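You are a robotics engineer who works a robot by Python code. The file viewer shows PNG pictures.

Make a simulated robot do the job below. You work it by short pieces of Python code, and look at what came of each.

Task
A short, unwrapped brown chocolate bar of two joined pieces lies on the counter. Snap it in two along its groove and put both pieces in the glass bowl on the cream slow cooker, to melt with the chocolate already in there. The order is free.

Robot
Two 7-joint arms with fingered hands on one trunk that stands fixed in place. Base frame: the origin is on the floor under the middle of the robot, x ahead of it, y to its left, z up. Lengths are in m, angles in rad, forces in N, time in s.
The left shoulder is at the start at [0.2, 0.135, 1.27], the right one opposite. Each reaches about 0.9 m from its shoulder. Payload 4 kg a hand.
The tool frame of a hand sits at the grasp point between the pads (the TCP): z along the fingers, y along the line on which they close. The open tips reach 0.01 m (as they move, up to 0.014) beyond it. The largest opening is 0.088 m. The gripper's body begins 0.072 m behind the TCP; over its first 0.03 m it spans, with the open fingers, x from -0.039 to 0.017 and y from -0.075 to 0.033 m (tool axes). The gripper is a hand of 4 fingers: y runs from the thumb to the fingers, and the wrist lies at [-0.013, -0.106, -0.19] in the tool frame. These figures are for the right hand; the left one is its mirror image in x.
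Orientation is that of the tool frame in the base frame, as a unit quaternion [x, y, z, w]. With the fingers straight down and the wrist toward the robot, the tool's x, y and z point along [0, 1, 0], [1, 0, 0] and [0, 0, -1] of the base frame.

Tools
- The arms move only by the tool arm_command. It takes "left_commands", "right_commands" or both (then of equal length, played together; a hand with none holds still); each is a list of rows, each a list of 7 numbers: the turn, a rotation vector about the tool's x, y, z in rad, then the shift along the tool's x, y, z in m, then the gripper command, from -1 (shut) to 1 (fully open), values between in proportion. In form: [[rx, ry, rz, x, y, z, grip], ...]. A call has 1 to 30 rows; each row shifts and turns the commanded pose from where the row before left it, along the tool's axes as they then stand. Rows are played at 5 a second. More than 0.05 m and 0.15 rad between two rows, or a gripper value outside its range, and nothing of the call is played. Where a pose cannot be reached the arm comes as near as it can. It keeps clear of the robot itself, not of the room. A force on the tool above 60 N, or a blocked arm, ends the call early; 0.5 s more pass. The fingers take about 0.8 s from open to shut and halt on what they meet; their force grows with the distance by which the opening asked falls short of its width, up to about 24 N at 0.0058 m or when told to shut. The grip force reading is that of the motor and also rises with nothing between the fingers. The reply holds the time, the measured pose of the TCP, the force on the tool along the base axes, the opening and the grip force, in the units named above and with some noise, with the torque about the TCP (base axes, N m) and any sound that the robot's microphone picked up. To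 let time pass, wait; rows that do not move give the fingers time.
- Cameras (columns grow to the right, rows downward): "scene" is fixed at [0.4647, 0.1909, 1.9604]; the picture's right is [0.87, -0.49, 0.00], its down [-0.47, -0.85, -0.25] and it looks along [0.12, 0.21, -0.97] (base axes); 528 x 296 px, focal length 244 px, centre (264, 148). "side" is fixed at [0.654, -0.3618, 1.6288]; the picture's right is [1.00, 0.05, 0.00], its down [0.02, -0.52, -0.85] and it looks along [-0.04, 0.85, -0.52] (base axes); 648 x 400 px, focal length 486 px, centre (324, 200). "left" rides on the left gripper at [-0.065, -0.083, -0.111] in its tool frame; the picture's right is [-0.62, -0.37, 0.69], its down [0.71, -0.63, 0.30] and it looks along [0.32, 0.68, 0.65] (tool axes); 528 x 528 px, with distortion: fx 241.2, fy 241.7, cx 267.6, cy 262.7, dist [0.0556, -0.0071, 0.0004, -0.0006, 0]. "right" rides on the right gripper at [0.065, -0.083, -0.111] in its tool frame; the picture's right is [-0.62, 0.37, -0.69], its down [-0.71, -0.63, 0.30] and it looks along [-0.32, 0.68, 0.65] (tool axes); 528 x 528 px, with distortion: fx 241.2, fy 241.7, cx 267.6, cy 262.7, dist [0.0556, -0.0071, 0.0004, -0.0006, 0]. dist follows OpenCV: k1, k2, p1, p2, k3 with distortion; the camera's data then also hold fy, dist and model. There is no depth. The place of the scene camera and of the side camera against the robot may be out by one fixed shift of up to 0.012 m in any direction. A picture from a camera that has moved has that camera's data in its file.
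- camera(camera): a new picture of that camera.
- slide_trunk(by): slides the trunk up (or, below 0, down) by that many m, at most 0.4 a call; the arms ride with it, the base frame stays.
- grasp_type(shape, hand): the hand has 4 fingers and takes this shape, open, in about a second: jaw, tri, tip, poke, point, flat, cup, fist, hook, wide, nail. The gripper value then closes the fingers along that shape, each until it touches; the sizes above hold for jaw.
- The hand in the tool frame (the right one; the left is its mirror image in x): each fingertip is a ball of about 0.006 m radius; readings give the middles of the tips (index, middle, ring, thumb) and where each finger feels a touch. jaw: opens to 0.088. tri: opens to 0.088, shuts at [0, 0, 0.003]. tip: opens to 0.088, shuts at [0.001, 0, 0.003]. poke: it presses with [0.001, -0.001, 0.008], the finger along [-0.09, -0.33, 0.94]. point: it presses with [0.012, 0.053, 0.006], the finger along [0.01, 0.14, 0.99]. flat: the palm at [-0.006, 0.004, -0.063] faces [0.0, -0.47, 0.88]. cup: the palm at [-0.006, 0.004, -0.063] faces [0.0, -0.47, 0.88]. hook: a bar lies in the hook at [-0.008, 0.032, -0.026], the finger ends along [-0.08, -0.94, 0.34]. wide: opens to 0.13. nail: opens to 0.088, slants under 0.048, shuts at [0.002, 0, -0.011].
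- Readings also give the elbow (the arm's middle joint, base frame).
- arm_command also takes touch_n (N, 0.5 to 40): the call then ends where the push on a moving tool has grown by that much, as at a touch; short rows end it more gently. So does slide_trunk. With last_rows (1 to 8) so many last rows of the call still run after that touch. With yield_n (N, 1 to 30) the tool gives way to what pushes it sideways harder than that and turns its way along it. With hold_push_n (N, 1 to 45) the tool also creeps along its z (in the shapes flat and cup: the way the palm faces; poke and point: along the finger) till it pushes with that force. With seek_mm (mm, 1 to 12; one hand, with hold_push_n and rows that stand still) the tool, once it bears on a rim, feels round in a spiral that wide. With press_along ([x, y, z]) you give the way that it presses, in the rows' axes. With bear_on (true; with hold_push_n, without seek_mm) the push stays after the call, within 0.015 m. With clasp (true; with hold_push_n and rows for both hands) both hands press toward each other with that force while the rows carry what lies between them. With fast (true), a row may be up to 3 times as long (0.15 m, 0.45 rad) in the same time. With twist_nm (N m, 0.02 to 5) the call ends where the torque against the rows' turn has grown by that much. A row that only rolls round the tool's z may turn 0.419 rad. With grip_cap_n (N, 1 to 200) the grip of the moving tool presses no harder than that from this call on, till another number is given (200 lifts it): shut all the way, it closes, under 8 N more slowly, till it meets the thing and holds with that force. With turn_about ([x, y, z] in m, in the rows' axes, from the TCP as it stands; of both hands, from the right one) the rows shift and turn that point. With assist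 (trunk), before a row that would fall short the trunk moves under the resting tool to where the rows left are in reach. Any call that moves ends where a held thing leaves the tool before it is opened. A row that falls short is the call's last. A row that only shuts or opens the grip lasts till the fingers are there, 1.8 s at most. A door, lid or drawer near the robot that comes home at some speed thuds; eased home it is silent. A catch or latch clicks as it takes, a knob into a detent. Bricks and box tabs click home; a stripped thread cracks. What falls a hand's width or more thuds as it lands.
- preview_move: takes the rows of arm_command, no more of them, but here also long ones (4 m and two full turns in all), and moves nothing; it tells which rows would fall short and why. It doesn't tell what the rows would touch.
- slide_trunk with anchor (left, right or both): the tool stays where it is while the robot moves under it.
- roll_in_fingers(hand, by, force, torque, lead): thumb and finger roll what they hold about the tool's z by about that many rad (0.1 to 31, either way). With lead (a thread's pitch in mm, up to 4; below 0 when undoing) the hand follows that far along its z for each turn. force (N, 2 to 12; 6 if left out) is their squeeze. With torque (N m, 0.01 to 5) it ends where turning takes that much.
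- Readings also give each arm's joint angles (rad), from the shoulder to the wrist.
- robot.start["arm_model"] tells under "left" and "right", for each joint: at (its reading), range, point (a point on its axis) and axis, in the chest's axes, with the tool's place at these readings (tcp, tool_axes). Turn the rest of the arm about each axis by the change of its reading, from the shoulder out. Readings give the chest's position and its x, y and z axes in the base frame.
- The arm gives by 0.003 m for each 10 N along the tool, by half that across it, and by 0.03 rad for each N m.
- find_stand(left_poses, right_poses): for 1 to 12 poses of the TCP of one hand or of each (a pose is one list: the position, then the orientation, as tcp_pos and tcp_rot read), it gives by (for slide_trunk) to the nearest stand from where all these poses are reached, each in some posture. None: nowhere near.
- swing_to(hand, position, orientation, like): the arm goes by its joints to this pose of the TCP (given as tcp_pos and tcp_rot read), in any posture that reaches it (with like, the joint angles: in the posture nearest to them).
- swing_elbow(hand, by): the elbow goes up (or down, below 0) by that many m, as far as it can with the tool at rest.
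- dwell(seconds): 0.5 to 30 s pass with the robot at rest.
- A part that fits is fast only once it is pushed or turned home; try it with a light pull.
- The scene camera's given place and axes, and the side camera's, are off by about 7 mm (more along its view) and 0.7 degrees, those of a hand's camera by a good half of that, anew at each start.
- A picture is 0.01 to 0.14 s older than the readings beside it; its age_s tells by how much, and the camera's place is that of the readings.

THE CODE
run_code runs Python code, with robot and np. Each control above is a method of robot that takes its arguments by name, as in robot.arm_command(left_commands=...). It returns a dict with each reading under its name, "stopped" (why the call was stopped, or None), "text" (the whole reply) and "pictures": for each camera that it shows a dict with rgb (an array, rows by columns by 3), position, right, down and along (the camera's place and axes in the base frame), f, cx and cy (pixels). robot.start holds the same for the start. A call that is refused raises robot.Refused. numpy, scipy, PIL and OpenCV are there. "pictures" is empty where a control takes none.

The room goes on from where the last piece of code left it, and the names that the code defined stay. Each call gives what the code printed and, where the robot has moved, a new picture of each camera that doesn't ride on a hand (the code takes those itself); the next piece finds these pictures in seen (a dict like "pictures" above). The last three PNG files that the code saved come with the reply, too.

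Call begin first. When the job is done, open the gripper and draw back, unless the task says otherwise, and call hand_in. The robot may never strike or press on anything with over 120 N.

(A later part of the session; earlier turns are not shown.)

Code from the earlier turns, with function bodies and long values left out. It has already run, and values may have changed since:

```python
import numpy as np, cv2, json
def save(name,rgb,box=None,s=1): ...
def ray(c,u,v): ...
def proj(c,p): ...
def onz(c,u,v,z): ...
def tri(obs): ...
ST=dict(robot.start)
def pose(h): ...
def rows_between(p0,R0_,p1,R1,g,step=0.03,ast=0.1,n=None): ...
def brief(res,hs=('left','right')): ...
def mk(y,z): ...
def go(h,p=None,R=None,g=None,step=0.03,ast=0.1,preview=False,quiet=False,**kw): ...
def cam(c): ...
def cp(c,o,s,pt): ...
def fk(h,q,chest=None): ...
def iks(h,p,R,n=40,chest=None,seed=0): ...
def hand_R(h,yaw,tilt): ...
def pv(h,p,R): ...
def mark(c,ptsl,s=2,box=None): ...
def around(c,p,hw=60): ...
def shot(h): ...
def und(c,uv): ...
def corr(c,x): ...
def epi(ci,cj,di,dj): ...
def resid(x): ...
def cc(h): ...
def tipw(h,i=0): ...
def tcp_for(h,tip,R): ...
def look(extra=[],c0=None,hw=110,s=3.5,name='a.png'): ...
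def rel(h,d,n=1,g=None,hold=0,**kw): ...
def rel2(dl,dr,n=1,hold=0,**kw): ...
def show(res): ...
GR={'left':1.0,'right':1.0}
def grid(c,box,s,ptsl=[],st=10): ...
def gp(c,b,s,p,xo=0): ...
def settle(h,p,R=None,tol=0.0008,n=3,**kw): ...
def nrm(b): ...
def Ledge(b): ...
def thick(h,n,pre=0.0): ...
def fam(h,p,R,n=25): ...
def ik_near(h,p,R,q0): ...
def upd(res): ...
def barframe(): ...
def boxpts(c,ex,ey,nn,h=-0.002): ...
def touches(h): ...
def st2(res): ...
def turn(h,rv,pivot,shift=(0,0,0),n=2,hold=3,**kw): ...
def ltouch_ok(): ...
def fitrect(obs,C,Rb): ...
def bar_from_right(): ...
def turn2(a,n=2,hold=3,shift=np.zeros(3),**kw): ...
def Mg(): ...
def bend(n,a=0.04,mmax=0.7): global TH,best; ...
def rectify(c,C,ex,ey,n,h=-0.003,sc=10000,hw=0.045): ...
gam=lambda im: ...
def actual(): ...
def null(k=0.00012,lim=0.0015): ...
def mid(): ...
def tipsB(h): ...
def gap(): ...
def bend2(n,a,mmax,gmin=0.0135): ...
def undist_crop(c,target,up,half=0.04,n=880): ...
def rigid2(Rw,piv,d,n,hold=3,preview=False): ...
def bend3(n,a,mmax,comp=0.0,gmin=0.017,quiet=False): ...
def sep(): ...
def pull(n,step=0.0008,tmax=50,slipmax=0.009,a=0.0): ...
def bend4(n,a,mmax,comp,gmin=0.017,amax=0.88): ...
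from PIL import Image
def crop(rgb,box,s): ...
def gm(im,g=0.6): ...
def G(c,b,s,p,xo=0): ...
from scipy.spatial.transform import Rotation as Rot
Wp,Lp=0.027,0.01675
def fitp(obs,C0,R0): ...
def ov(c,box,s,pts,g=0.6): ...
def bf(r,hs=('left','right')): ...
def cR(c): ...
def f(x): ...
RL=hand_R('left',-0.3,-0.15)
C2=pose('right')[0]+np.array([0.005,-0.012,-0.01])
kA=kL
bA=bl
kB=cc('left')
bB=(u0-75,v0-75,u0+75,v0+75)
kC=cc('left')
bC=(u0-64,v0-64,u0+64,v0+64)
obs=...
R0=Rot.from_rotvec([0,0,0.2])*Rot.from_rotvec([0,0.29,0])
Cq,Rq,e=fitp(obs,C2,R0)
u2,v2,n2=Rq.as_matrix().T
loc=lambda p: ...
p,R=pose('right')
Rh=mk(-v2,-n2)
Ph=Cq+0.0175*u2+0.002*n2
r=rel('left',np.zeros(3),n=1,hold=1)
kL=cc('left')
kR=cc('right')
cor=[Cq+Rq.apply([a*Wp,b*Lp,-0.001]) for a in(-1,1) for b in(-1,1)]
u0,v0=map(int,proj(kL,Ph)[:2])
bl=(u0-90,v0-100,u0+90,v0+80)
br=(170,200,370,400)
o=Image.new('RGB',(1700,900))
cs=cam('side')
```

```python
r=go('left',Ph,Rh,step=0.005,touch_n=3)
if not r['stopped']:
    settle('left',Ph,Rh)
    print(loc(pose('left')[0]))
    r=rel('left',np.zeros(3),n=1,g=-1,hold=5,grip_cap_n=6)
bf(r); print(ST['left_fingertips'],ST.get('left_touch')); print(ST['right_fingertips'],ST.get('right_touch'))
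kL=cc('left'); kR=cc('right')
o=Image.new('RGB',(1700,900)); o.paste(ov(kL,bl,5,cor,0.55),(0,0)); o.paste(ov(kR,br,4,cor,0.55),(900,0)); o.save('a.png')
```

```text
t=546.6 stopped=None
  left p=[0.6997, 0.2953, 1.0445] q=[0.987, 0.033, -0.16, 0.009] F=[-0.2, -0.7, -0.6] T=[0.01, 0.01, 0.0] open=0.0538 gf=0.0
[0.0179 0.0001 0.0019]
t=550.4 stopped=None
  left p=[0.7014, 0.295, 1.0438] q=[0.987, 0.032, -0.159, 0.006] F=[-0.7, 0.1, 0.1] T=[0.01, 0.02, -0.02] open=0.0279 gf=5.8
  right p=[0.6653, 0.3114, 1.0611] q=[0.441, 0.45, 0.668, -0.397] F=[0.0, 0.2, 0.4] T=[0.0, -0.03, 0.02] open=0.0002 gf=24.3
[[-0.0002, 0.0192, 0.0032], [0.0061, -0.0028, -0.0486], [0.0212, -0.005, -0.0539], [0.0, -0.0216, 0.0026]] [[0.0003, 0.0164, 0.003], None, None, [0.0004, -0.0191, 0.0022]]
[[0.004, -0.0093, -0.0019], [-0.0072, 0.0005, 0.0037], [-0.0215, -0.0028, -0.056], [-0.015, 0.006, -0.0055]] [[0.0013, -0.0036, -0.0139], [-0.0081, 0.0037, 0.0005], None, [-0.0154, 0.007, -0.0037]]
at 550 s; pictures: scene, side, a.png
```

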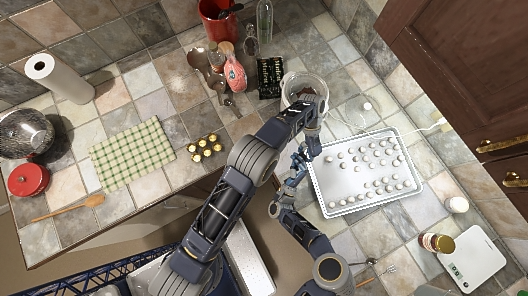

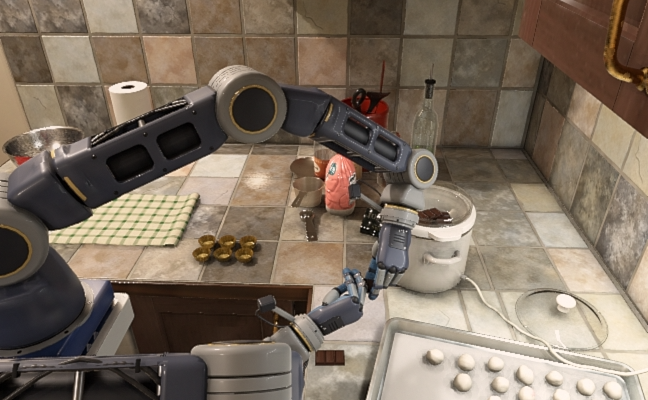

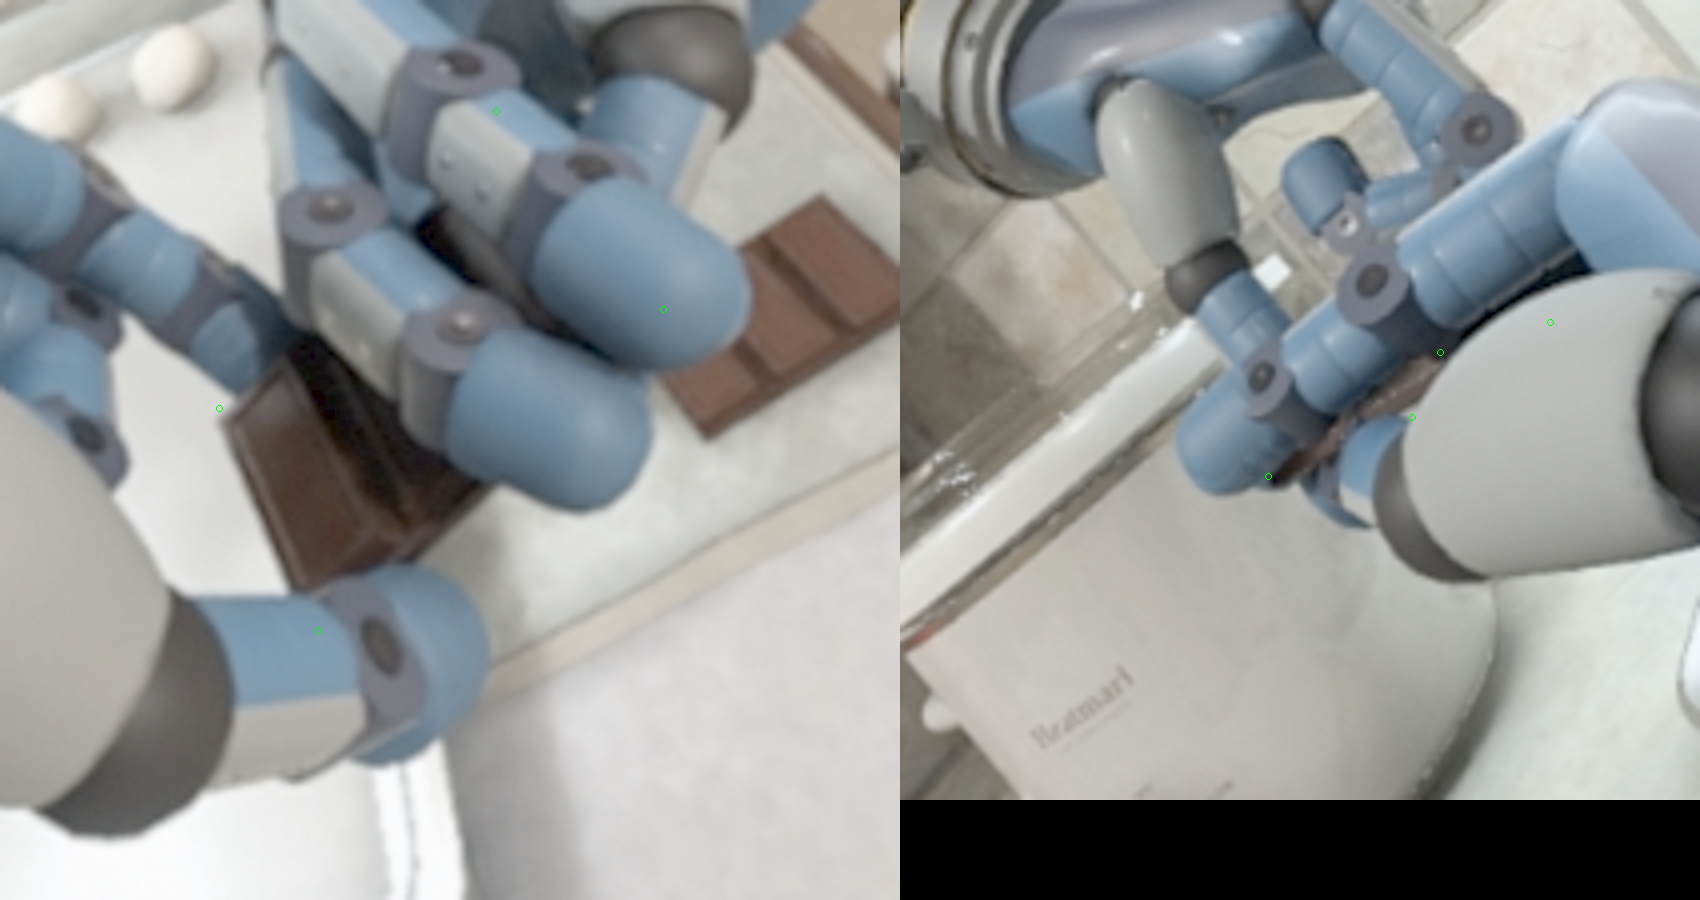

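```python
def show(r):
    bf(r); print('   L',ST['left_fingertips'][0],ST['left_fingertips'][3],ST.get('left_touch'))
    p,R=pose('right'); print('   R tips',[loc(p+R.apply(ST['right_fingertips'][i])).tolist() for i in (0,1,3)],ST.get('right_touch'))
r=rel('left',np.zeros(3),n=1,g=-1,hold=2,grip_cap_n=12); show(r)
r=rel('right',np.zeros(3),n=1,g=-1,hold=4,grip_cap_n=1.5); show(r)
kL=cc('left'); kR=cc('right')
o=Image.new('RGB',(1700,900)); o.paste(ov(kL,bl,5,cor,0.55),(0,0)); o.paste(ov(kR,br,4,cor,0.55),(900,0)); o.save('a.png')
```

```text
t=551.1 stopped=None
  left p=[0.7014, 0.2951, 1.0439] q=[0.987, 0.034, -0.157, 0.006] F=[-0.2, 0.0, -1.1] T=[-0.01, -0.04, 0.03] open=0.0257 gf=12.1
  right p=[0.6654, 0.3112, 1.0611] q=[0.441, 0.45, 0.668, -0.396] F=[-0.3, 0.3, -0.2] T=[0.0, -0.02, 0.03] open=0.0002 gf=23.8
   L [-0.0004, 0.0189, 0.0034] [0.0002, -0.0211, 0.0022] [[0.0002, 0.0162, 0.0041], None, None, [0.0001, -0.0185, 0.0026]]
   R tips [[-0.0306, 0.0195, 0.0051], [-0.0151, 0.0226, 0.0028], [-0.0075, 0.0127, -0.0032]] [[0.0015, -0.0028, -0.0147], [-0.0072, 0.0052, -0.0003], None, [-0.0148, 0.0068, -0.0047]]
t=552.6 stopped=None
  left p=[0.6994, 0.2959, 1.0444] q=[0.987, 0.033, -0.157, 0.006] F=[-1.5, 0.3, 0.1] T=[0.04, 0.03, 0.01] open=0.0249 gf=11.9
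  right p=[0.6656, 0.3111, 1.0614] q=[0.441, 0.45, 0.668, -0.395] F=[2.2, -1.3, 2.1] T=[-0.07, -0.1, 0.04] open=0.0002 gf=0.6
   L [-0.0004, 0.0189, 0.0034] [0.0004, -0.0212, 0.0027] [[0.0003, 0.0154, 0.0023], None, None, [0.0004, -0.0187, 0.0018]]
   R tips [[-0.0261, 0.021, 0.012], [-0.0122, 0.0235, 0.0071], [-0.0174, 0.0212, -0.001]] [None, [-0.0063, 0.0072, 0.0004], None, [-0.0067, -0.0023, -0.0024]]
at 553 s; pictures: scene, side, a.png
```

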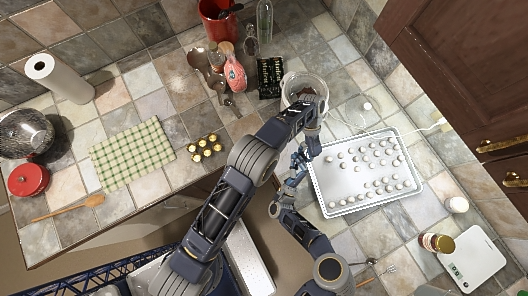

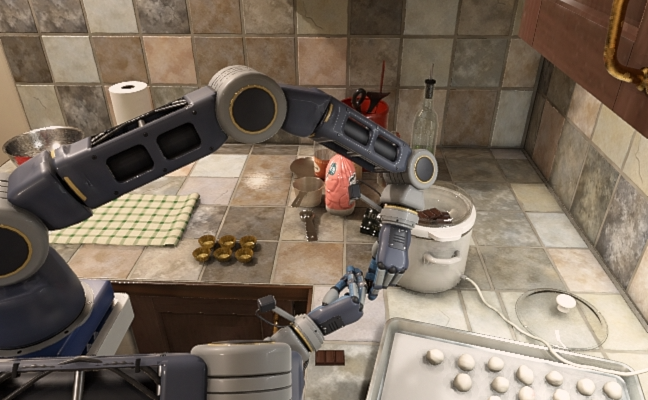

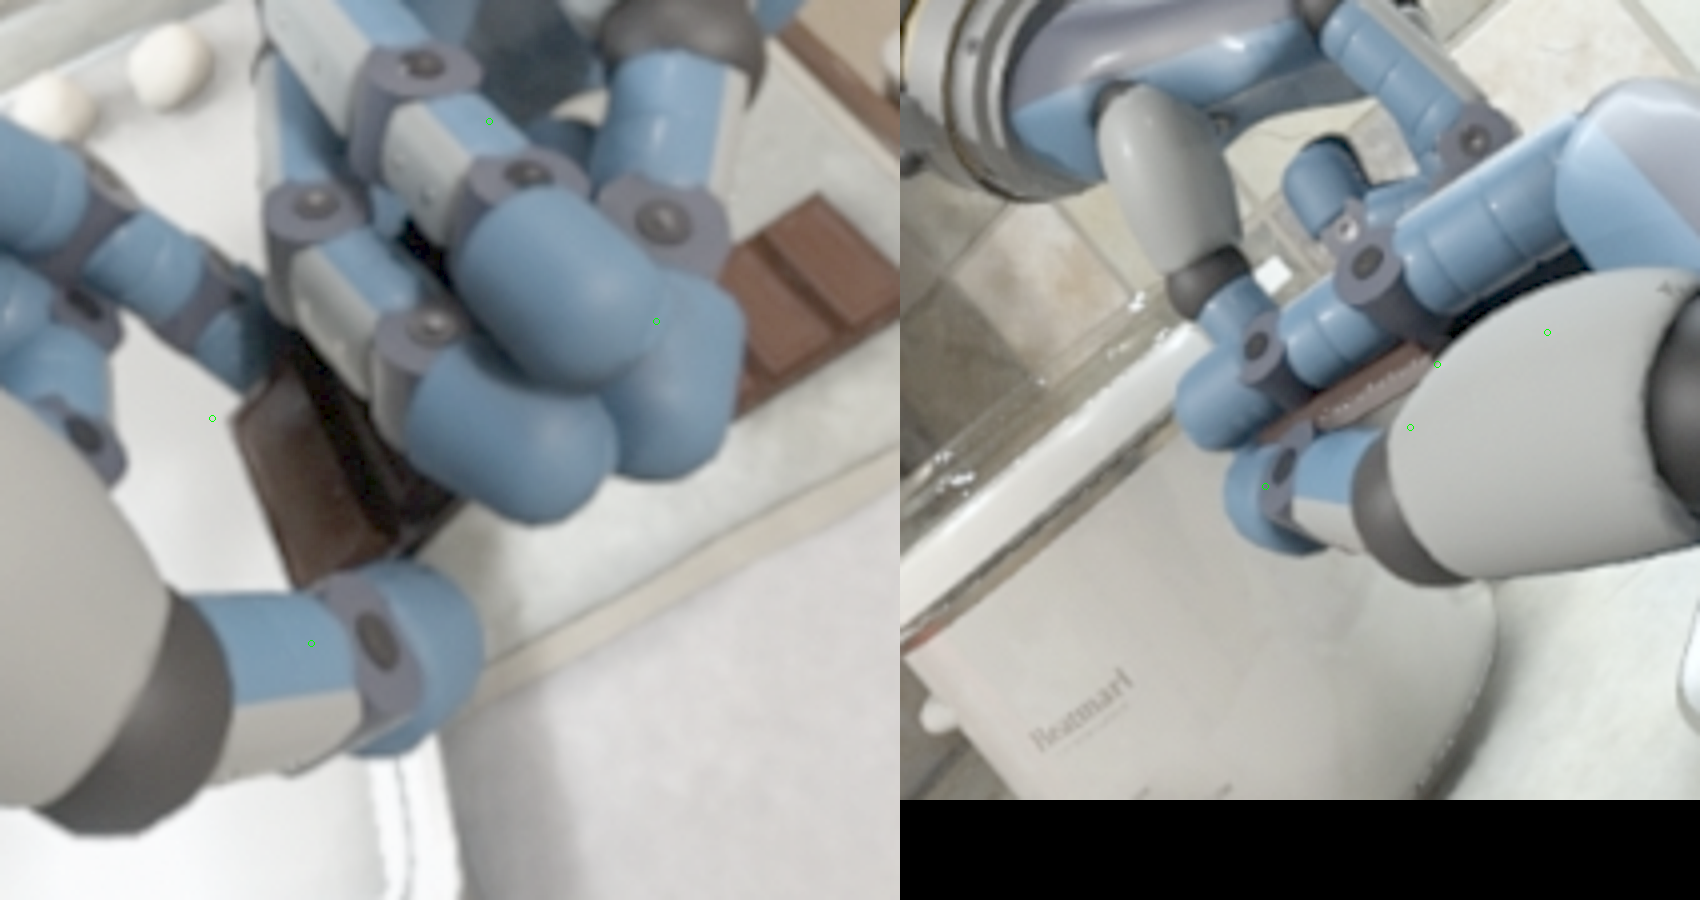

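```python
p,R=pose('right')
dd=R.inv().apply(-0.0035*u2+0.0003*n2)
rows=[[0,0,0,*map(float,dd),g] for g in (-0.88,-0.77,-0.66,-0.55)]+[[0,0,0,0,0,0,-0.55]]*2
r=robot.arm_command(right_commands=rows); upd(r); GR['right']=-0.55; show(r)
kL=cc('left'); kR=cc('right')
o=Image.new('RGB',(1700,900)); o.paste(ov(kL,bl,5,cor,0.55),(0,0)); o.paste(ov(kR,br,4,cor,0.55),(900,0)); o.save('a.png')
```

```text
t=554.3 stopped=None
  left p=[0.7011, 0.2957, 1.0434] q=[0.987, 0.033, -0.157, 0.006] F=[0.1, 0.5, 0.7] T=[-0.02, -0.03, -0.04] open=0.0186 gf=5.5
  right p=[0.653, 0.3079, 1.0666] q=[0.441, 0.45, 0.668, -0.396] F=[0.3, -0.5, 1.0] T=[0.01, -0.02, 0.0] open=0.0205 gf=0.0
   L [-0.0003, 0.0124, 0.0032] [0.0, -0.0165, 0.0019] [[-0.0002, 0.0164, -0.0113], None, None, [-0.0013, -0.018, -0.0147]]
   R tips [[-0.0267, 0.0124, 0.0229], [-0.0182, 0.0145, 0.0121], [-0.0465, 0.0237, 0.0002]] None
at 554 s; pictures: scene, side, a.png
```

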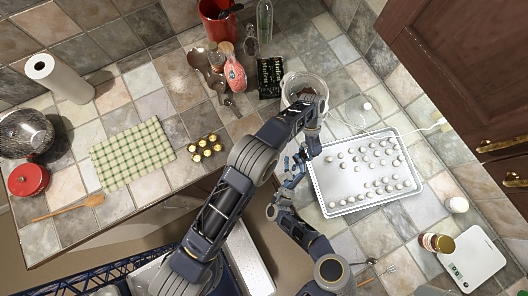

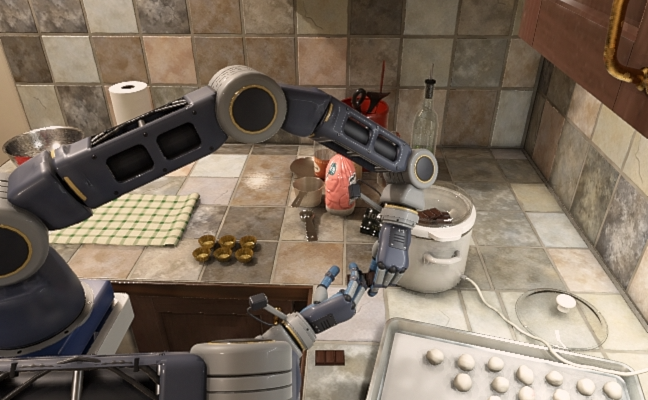

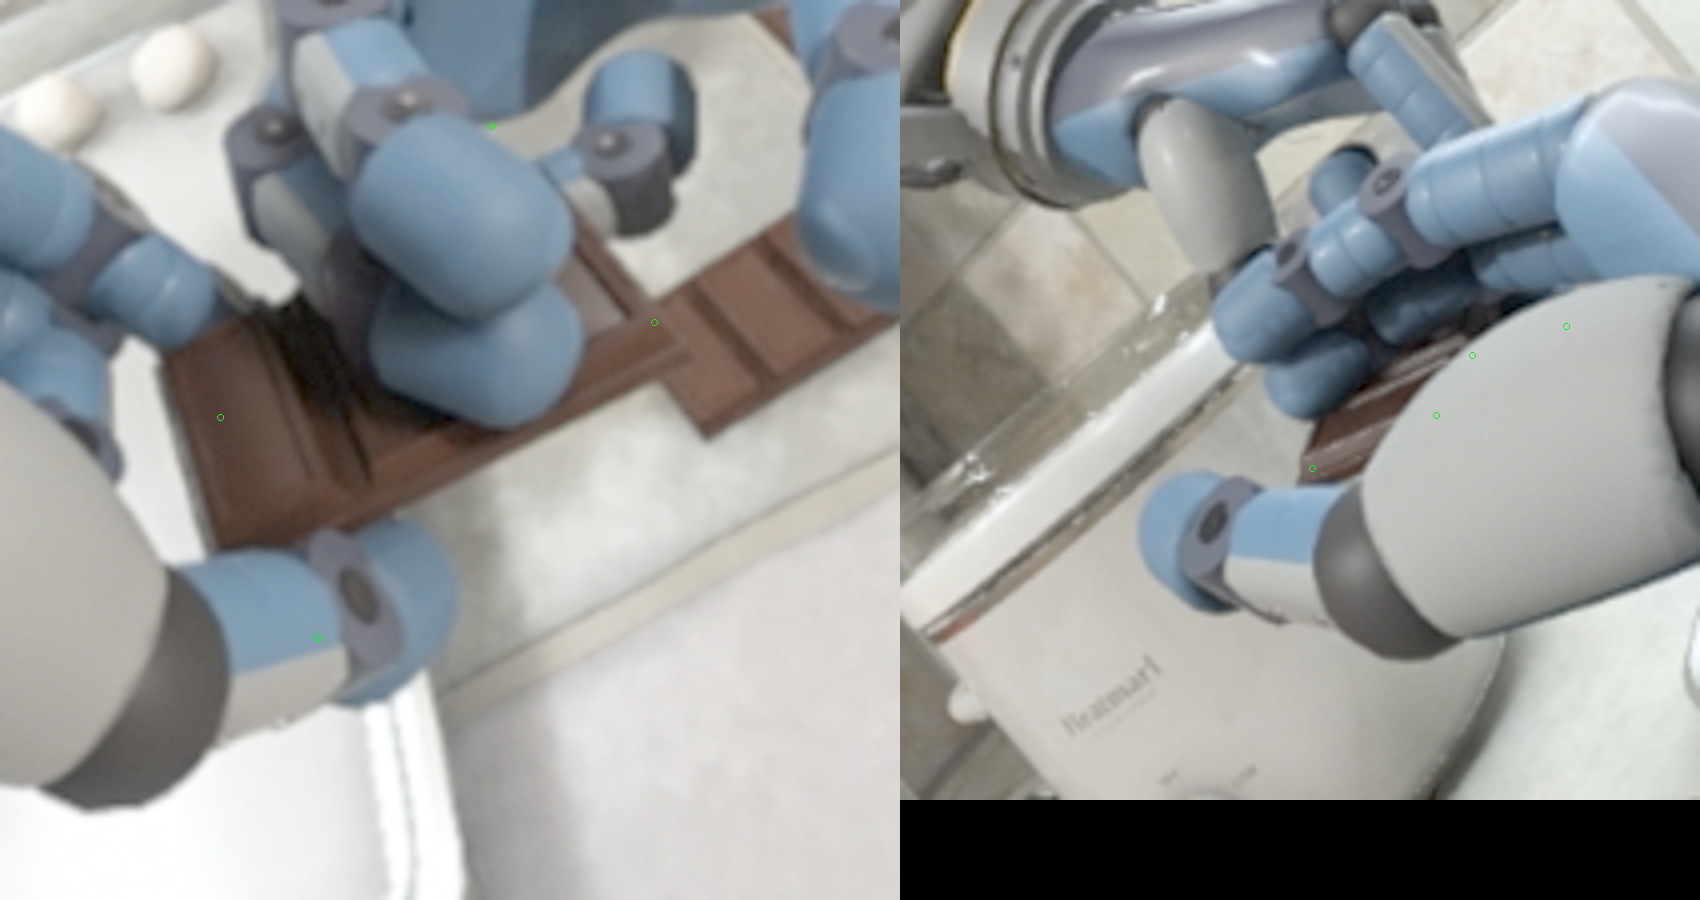

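```python
r=rel('left',np.zeros(3),n=1,g=-1,hold=3,grip_cap_n=6); show(r)
kL=cc('left'); kR=cc('right')
o=Image.new('RGB',(1700,900)); o.paste(ov(kL,bl,5,cor,0.55),(0,0)); o.paste(ov(kR,br,4,cor,0.55),(900,0)); o.save('a.png')
cs=cam('side'); gm(crop(cs['rgb'],(310,220,410,320),8),0.7).save('b.png')
```

```text
t=555.5 stopped=None
  left p=[0.7011, 0.2956, 1.0435] q=[0.987, 0.033, -0.157, 0.006] F=[0.5, 0.2, 0.4] T=[-0.03, 0.0, -0.01] open=0.0186 gf=3.3
  right p=[0.6529, 0.308, 1.0666] q=[0.441, 0.45, 0.668, -0.396] F=[-0.1, -0.2, 0.4] T=[0.0, 0.03, 0.0] open=0.0199 gf=0.1
   L [-0.0003, 0.0124, 0.0032] [0.0, -0.0165, 0.0019] [[-0.0009, 0.0175, -0.0122], None, None, [-0.0006, -0.0184, -0.0146]]
   R tips [[-0.0268, 0.0125, 0.0228], [-0.0179, 0.0136, 0.0119], [-0.0466, 0.0239, 0.0002]] None
at 556 s; pictures: scene, side, a.png, b.png
```

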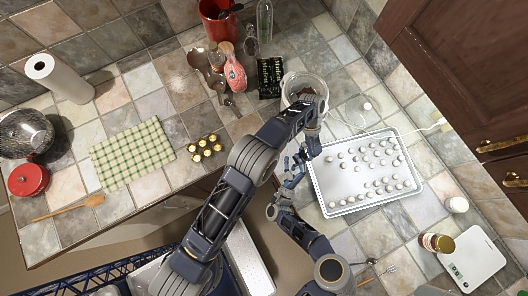

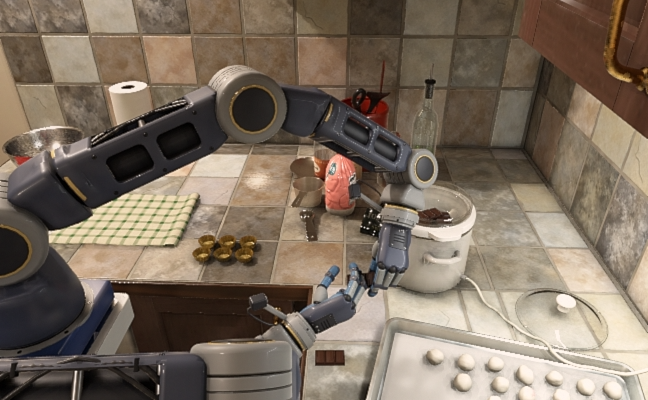

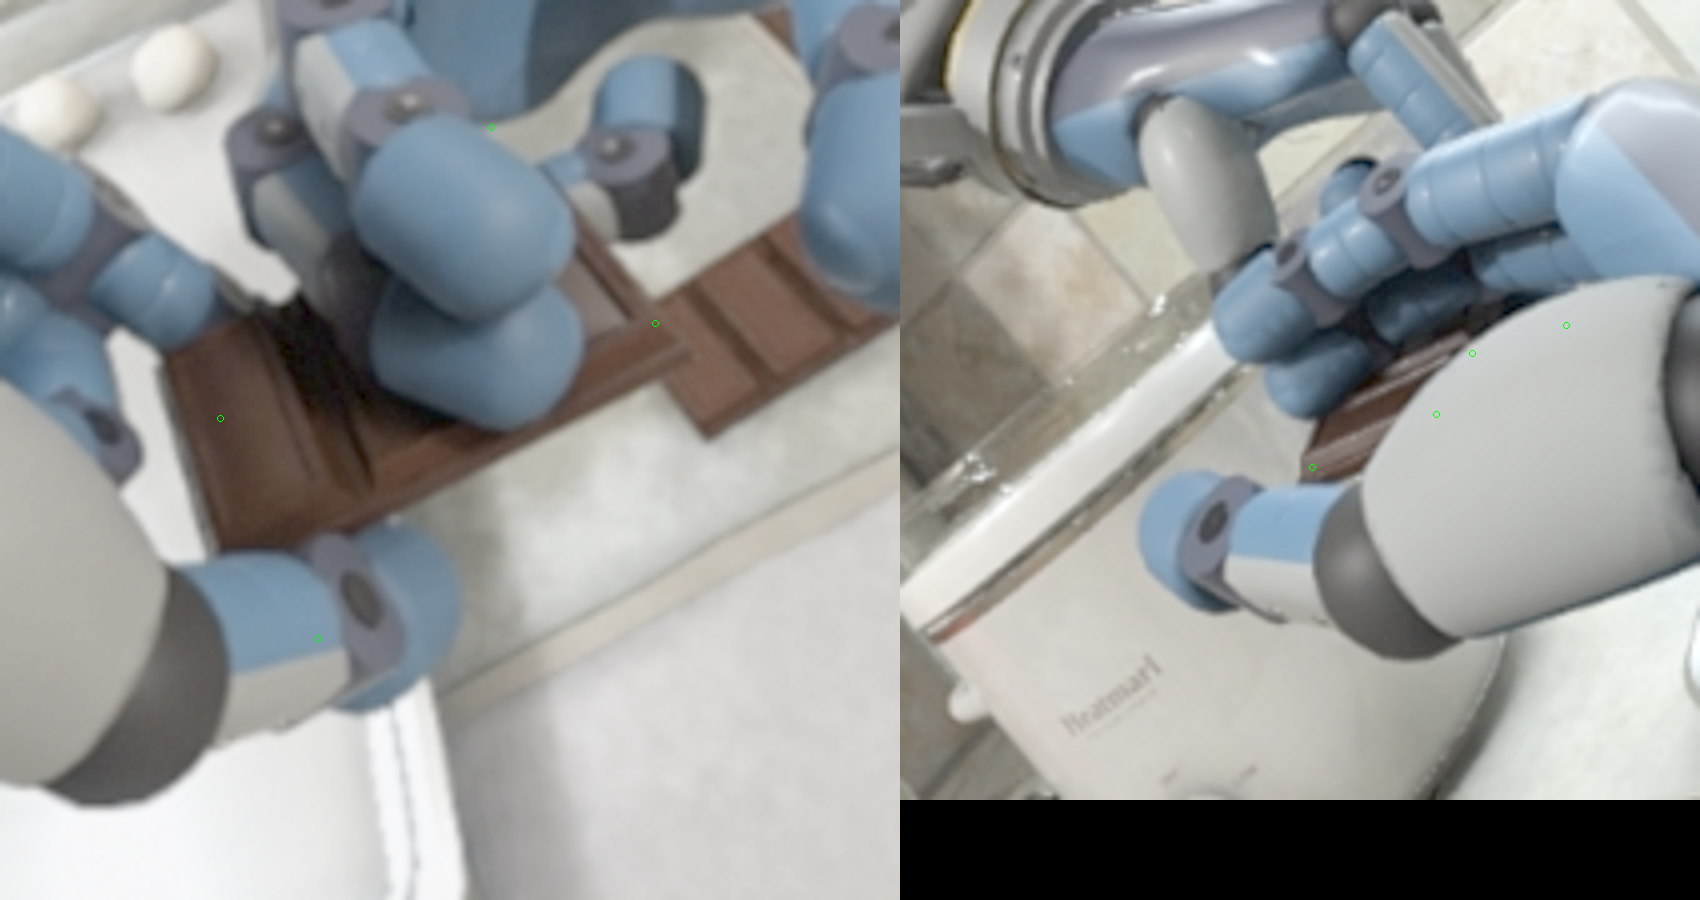

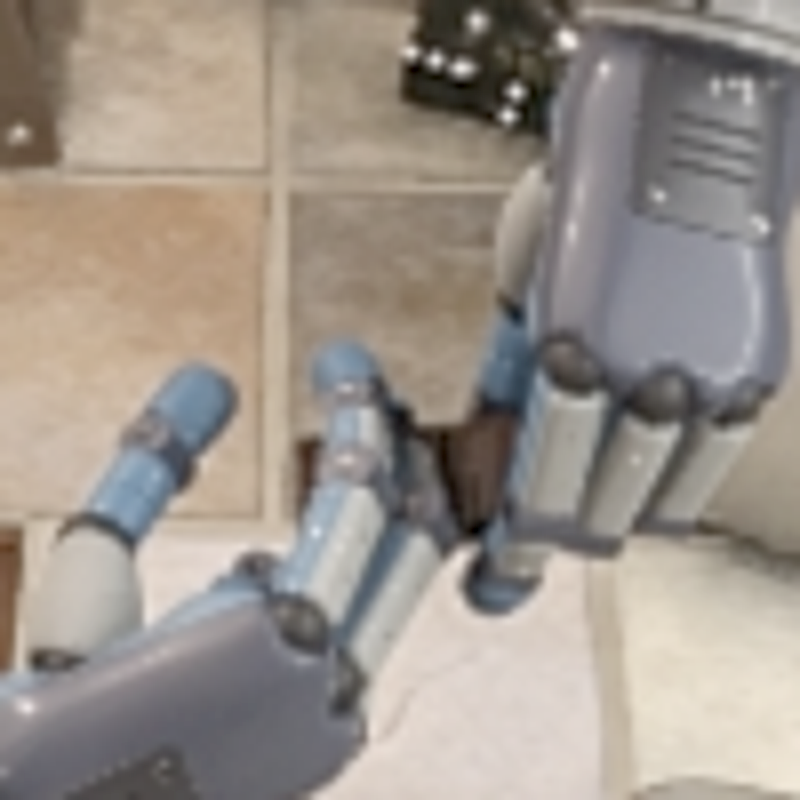

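```python
r=rel('left',np.zeros(3),n=1,g=-1,hold=1,grip_cap_n=9)
r=rel('right',-0.03*u2+0.002*n2,n=5); show(r)
r=rel('right',np.array([-0.05,-0.06,0.03]),n=5); bf(r,('right',)); print(ST.get('left_touch'))
kL=cc('left'); kR=cc('right')
o=Image.new('RGB',(1700,900)); o.paste(ov(kL,bl,5,[],0.55),(0,0)); o.paste(ov(kR,(100,130,366,396),3,[],0.55),(900,0)); o.save('a.png')
RB2=hand_R('left',0.2,0.05)
for P in [(0.70,0.33,1.13),(0.76,0.42,1.16),(0.84,0.51,1.14),(0.84,0.51,1.075)]: pv('left',np.array(P),RB2)
```

```text
t=557.6 stopped=None
  left p=[0.7011, 0.2956, 1.0434] q=[0.987, 0.033, -0.157, 0.006] F=[0.2, 0.6, 0.3] T=[0.01, -0.02, 0.02] open=0.0184 gf=4.0
  right p=[0.6244, 0.3079, 1.0768] q=[0.442, 0.449, 0.668, -0.397] F=[-0.4, -0.4, 0.1] T=[0.03, 0.0, 0.0] open=0.02 gf=0.0
   L [-0.0003, 0.0124, 0.0032] [-0.0008, -0.0146, 0.0017] [[-0.0017, 0.0158, -0.0111], None, None, [-0.0024, -0.0182, -0.0156]]
   R tips [[-0.057, 0.0143, 0.0236], [-0.0481, 0.0155, 0.0127], [-0.0768, 0.0257, 0.001]] None
t=559.1 stopped=None
  right p=[0.5753, 0.2479, 1.1082] q=[0.443, 0.448, 0.668, -0.396] F=[0.7, -0.6, 0.6] T=[-0.02, -0.01, -0.01] open=0.02 gf=0.1
[[-0.0013, 0.0162, -0.0115], None, None, [-0.0019, -0.0186, -0.016]]
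left 11 every row is in reach
left fingertips at the last pose, as now bent (base frame): [[0.712, 0.327, 1.128], [0.696, 0.337, 1.176], [0.697, 0.351, 1.183], [0.685, 0.331, 1.127]]
left 11 every row is in reach
left fingertips at the last pose, as now bent (base frame): [[0.772, 0.417, 1.158], [0.756, 0.427, 1.206], [0.757, 0.441, 1.213], [0.745, 0.421, 1.158]]
left 11 every row is in reach
left fingertips at the last pose, as now bent (base frame): [[0.852, 0.507, 1.138], [0.836, 0.517, 1.187], [0.837, 0.531, 1.193], [0.825, 0.511, 1.138]]
left 11 every row is in reach
left fingertips at the last pose, as now bent (base frame): [[0.852, 0.507, 1.073], [0.836, 0.517, 1.121], [0.837, 0.531, 1.128], [0.825, 0.511, 1.073]]
at 559 s; pictures: scene, side, a.png
```

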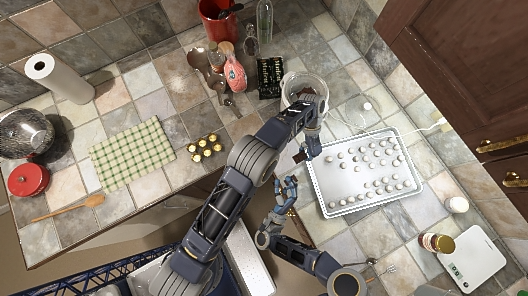

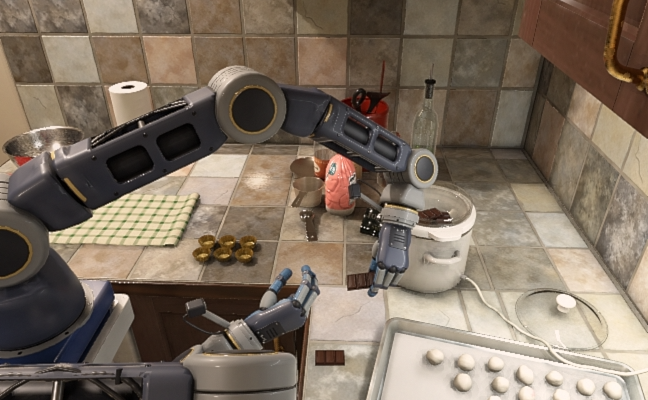

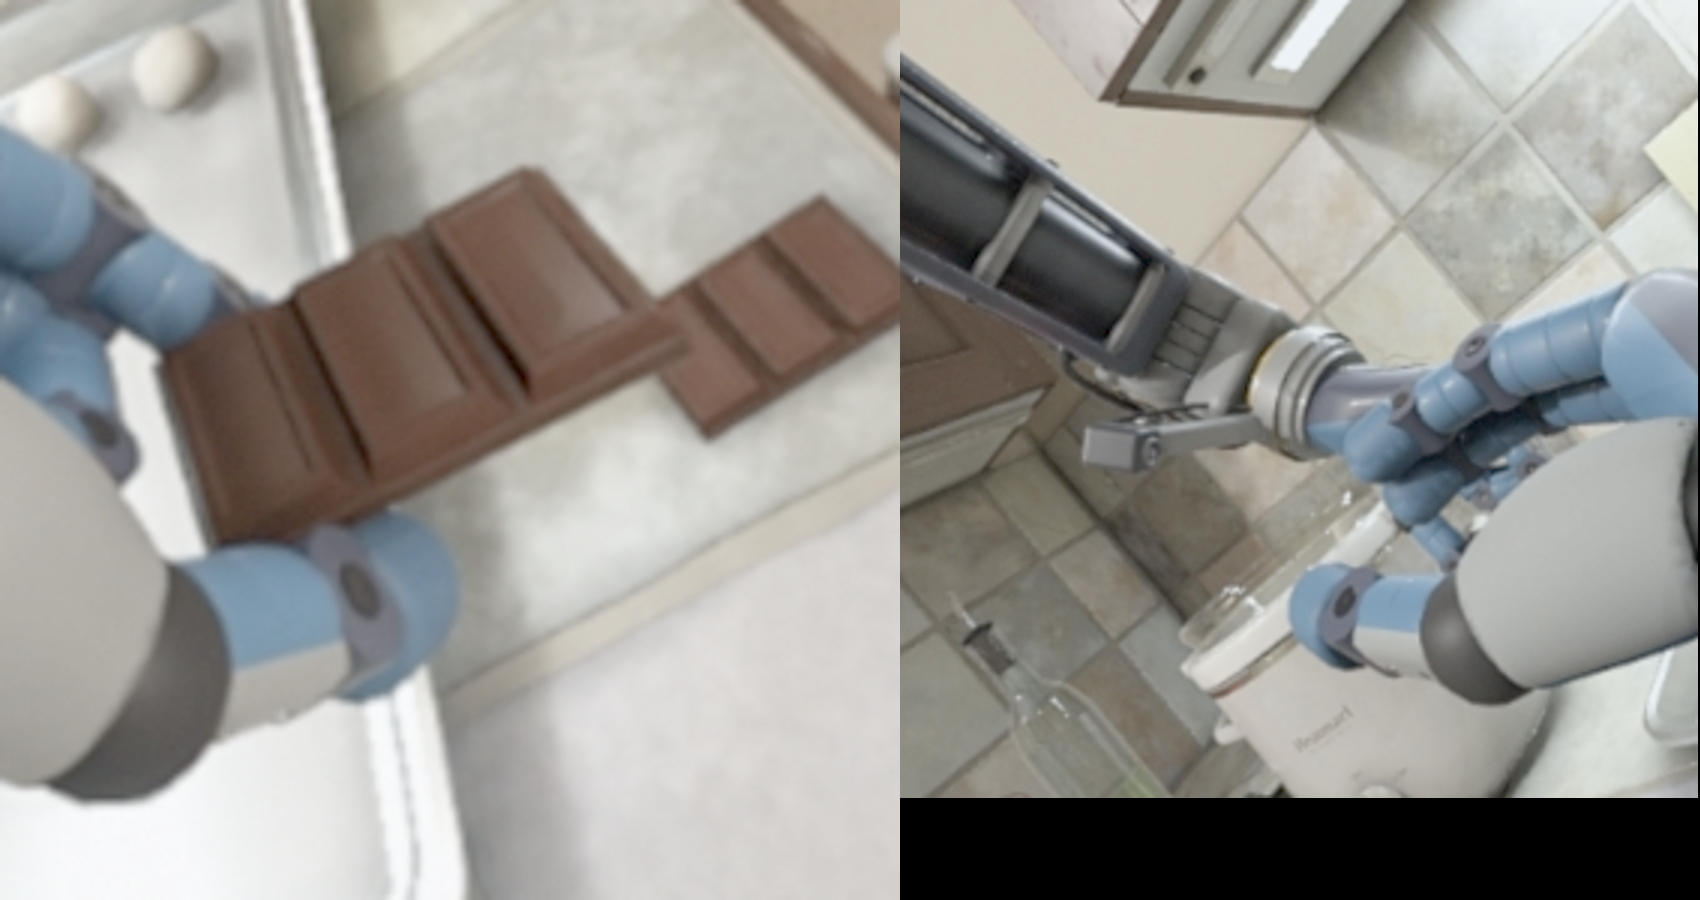

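```python
p,R=pose('left')
r=go('left',np.array([0.69,0.32,1.15]),R,step=0.012); print(ST.get('left_touch'))
r=go('left',np.array([0.835,0.498,1.15]),RB2,step=0.015,ast=0.07); r=rel('left',np.zeros(3),n=1,hold=1)
bf(r,('left',)); print(ST.get('left_touch'),ST['left_joint angles'])
k=cc('left'); ov(k,(180,160,480,460),3,[],0.7).save('a.png')
```

```text
t=561.6 stopped=None
  left p=[0.6891, 0.3183, 1.1509] q=[0.987, 0.032, -0.157, 0.006] F=[0.2, 0.1, 0.1] T=[-0.03, 0.0, -0.02] open=0.0184 gf=3.4
[[-0.0011, 0.0159, -0.0118], None, None, [-0.0019, -0.018, -0.0159]]
t=566.1 stopped=None
  left p=[0.8367, 0.5002, 1.1481] q=[0.773, 0.634, 0.019, 0.018] F=[0.1, -0.1, 0.3] T=[0.0, 0.0, -0.04] open=0.0177 gf=4.1
t=566.6 stopped=None
  left p=[0.8363, 0.5001, 1.1485] q=[0.773, 0.634, 0.018, 0.018] F=[-0.6, 0.1, 0.4] T=[0.02, 0.01, 0.01] open=0.0177 gf=4.0
[[-0.0013, 0.0154, -0.0113], None, None, [-0.0022, -0.0179, -0.0159]] [0.646, 1.121, -0.012, 0.742, 0.681, 0.89, -1.182]
at 567 s; pictures: scene, side, a.png
```

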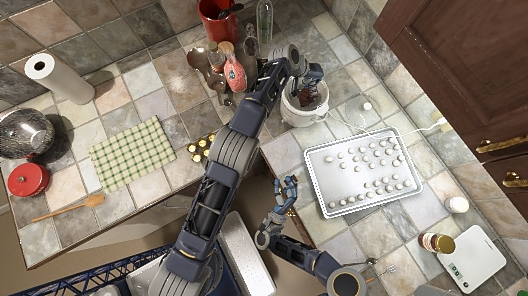

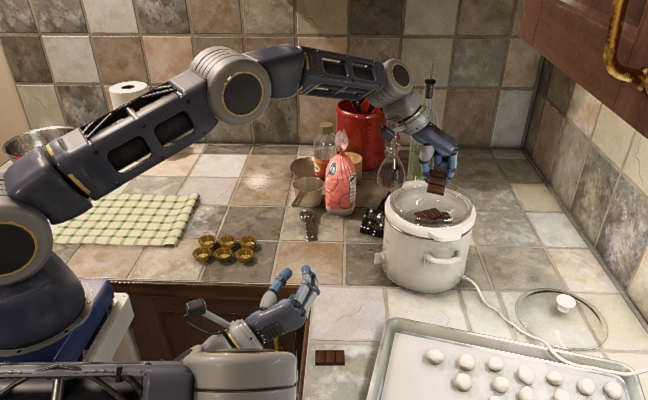

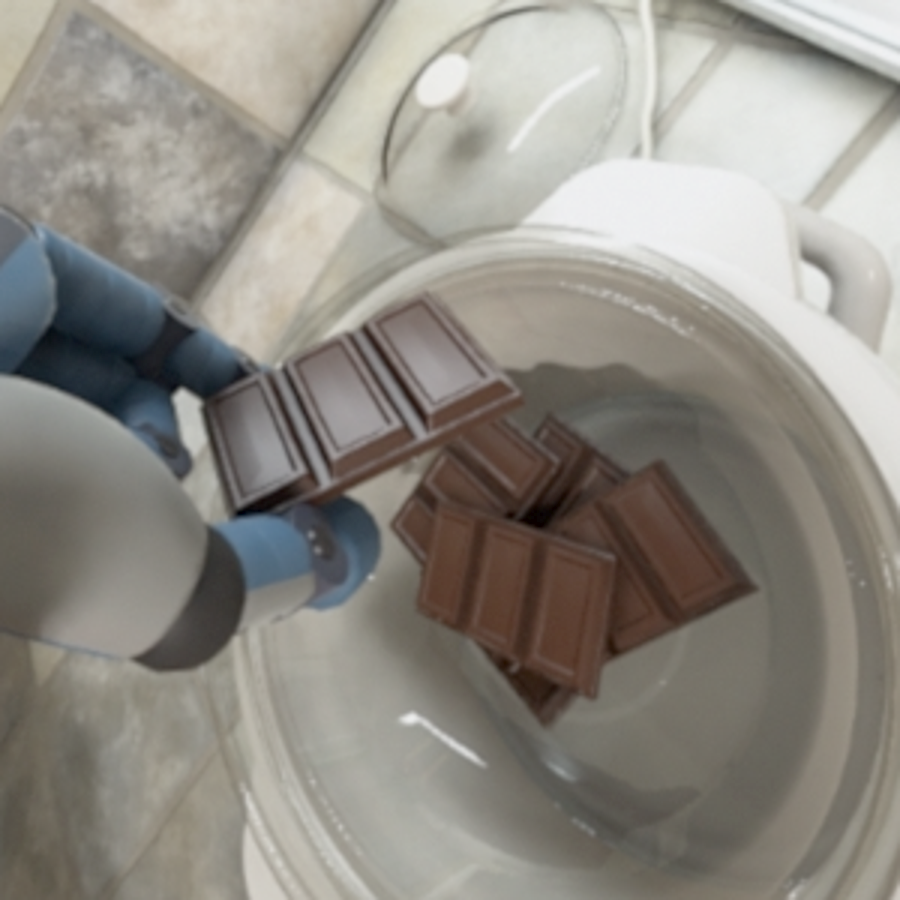

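```python
T2=np.array([0.838,0.497,1.076])
r=go('left',T2+[0,0,0.035],RB2,step=0.01,touch_n=4)
if not r['stopped']: r=go('left',T2,RB2,step=0.004,touch_n=2)
bf(r,('left',)); print(ST.get('left_touch'))
k=cc('left'); ov(k,(180,160,480,460),3,[],0.7).save('a.png')
cs=cam('side'); gm(crop(cs['rgb'],(375,150,495,270),7),0.8).save('b.png')
```

```text
t=568.5 stopped=None
  left p=[0.8366, 0.4957, 1.1098] q=[0.773, 0.634, 0.014, 0.02] F=[0.0, 0.3, 1.2] T=[-0.02, 0.0, -0.05] open=0.0177 gf=3.5
t=570.7 stopped=None
  left p=[0.8384, 0.4972, 1.0767] q=[0.773, 0.634, 0.014, 0.02] F=[-0.3, 0.0, 0.2] T=[-0.03, 0.0, -0.01] open=0.0177 gf=4.0
t=570.7 stopped=None
  left p=[0.8384, 0.4972, 1.0767] q=[0.773, 0.634, 0.014, 0.02] F=[-0.3, 0.0, 0.2] T=[-0.03, 0.0, -0.01] open=0.0177 gf=4.0
[[-0.0013, 0.016, -0.0106], None, None, [-0.0018, -0.0178, -0.0163]]
at 571 s; pictures: scene, side, a.png, b.png
```

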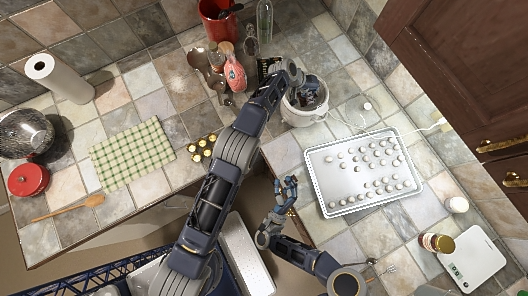

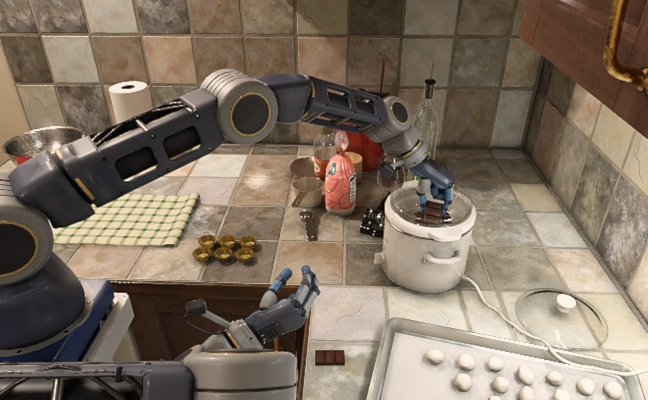

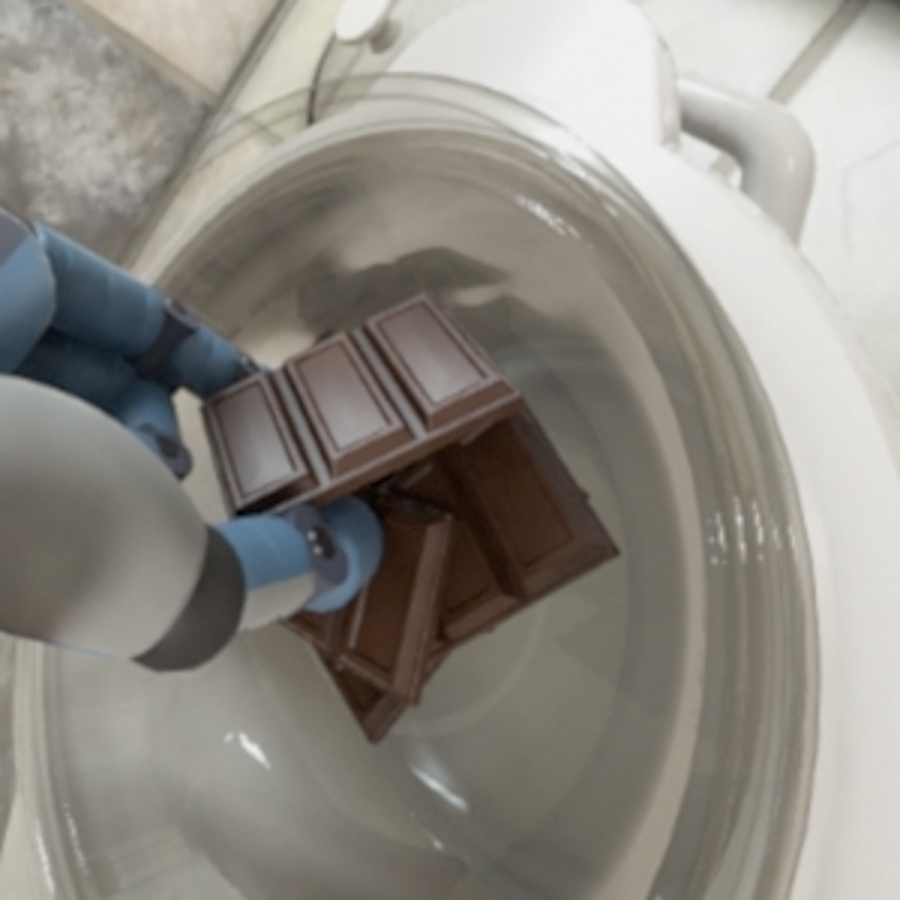

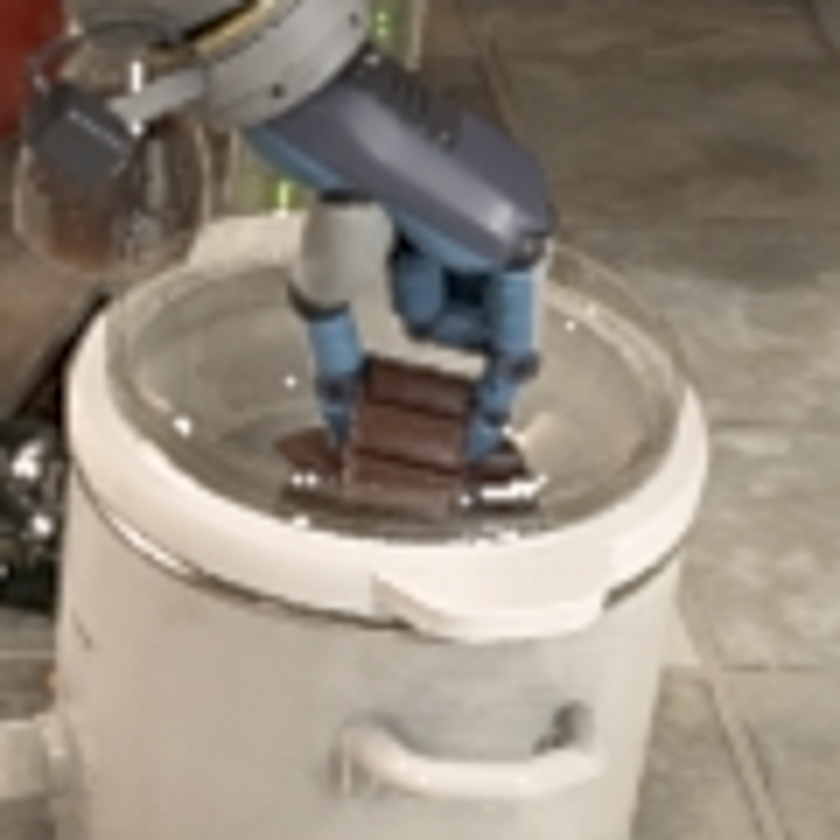

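```python
rows=[[0,0,0,0,0,0,g] for g in (-0.45,-0.35,-0.25,-0.15,0.0,0.15,0.15,0.15)]
r=robot.arm_command(left_commands=rows); upd(r); GR['left']=0.15; bf(r,('left',)); print(ST.get('left_touch'))
r=rel('left',np.array([0,0,0.02]),n=4); 
r=rel('left',np.array([0,0,0.06]),n=4,hold=1); bf(r,('left',)); print(ST.get('left_touch'))
kF=cc('left'); ov(kF,(180,160,480,460),3,[],0.7).save('a.png')
cs=cam('side'); gm(crop(cs['rgb'],(375,150,495,270),7),0.8).save('b.png')
```

```text
t=574.3 stopped=None
  left p=[0.8377, 0.4988, 1.0775] q=[0.773, 0.634, 0.015, 0.02] F=[0.3, -0.7, -0.6] T=[0.02, 0.0, -0.05] open=0.0512 gf=0.1
None
t=576.9 stopped=None
  left p=[0.8387, 0.4984, 1.1572] q=[0.773, 0.634, 0.015, 0.02] F=[0.1, 0.7, 0.3] T=[-0.02, 0.01, 0.02] open=0.0512 gf=0.0
None
at 577 s; pictures: scene, side, a.png, b.png
```

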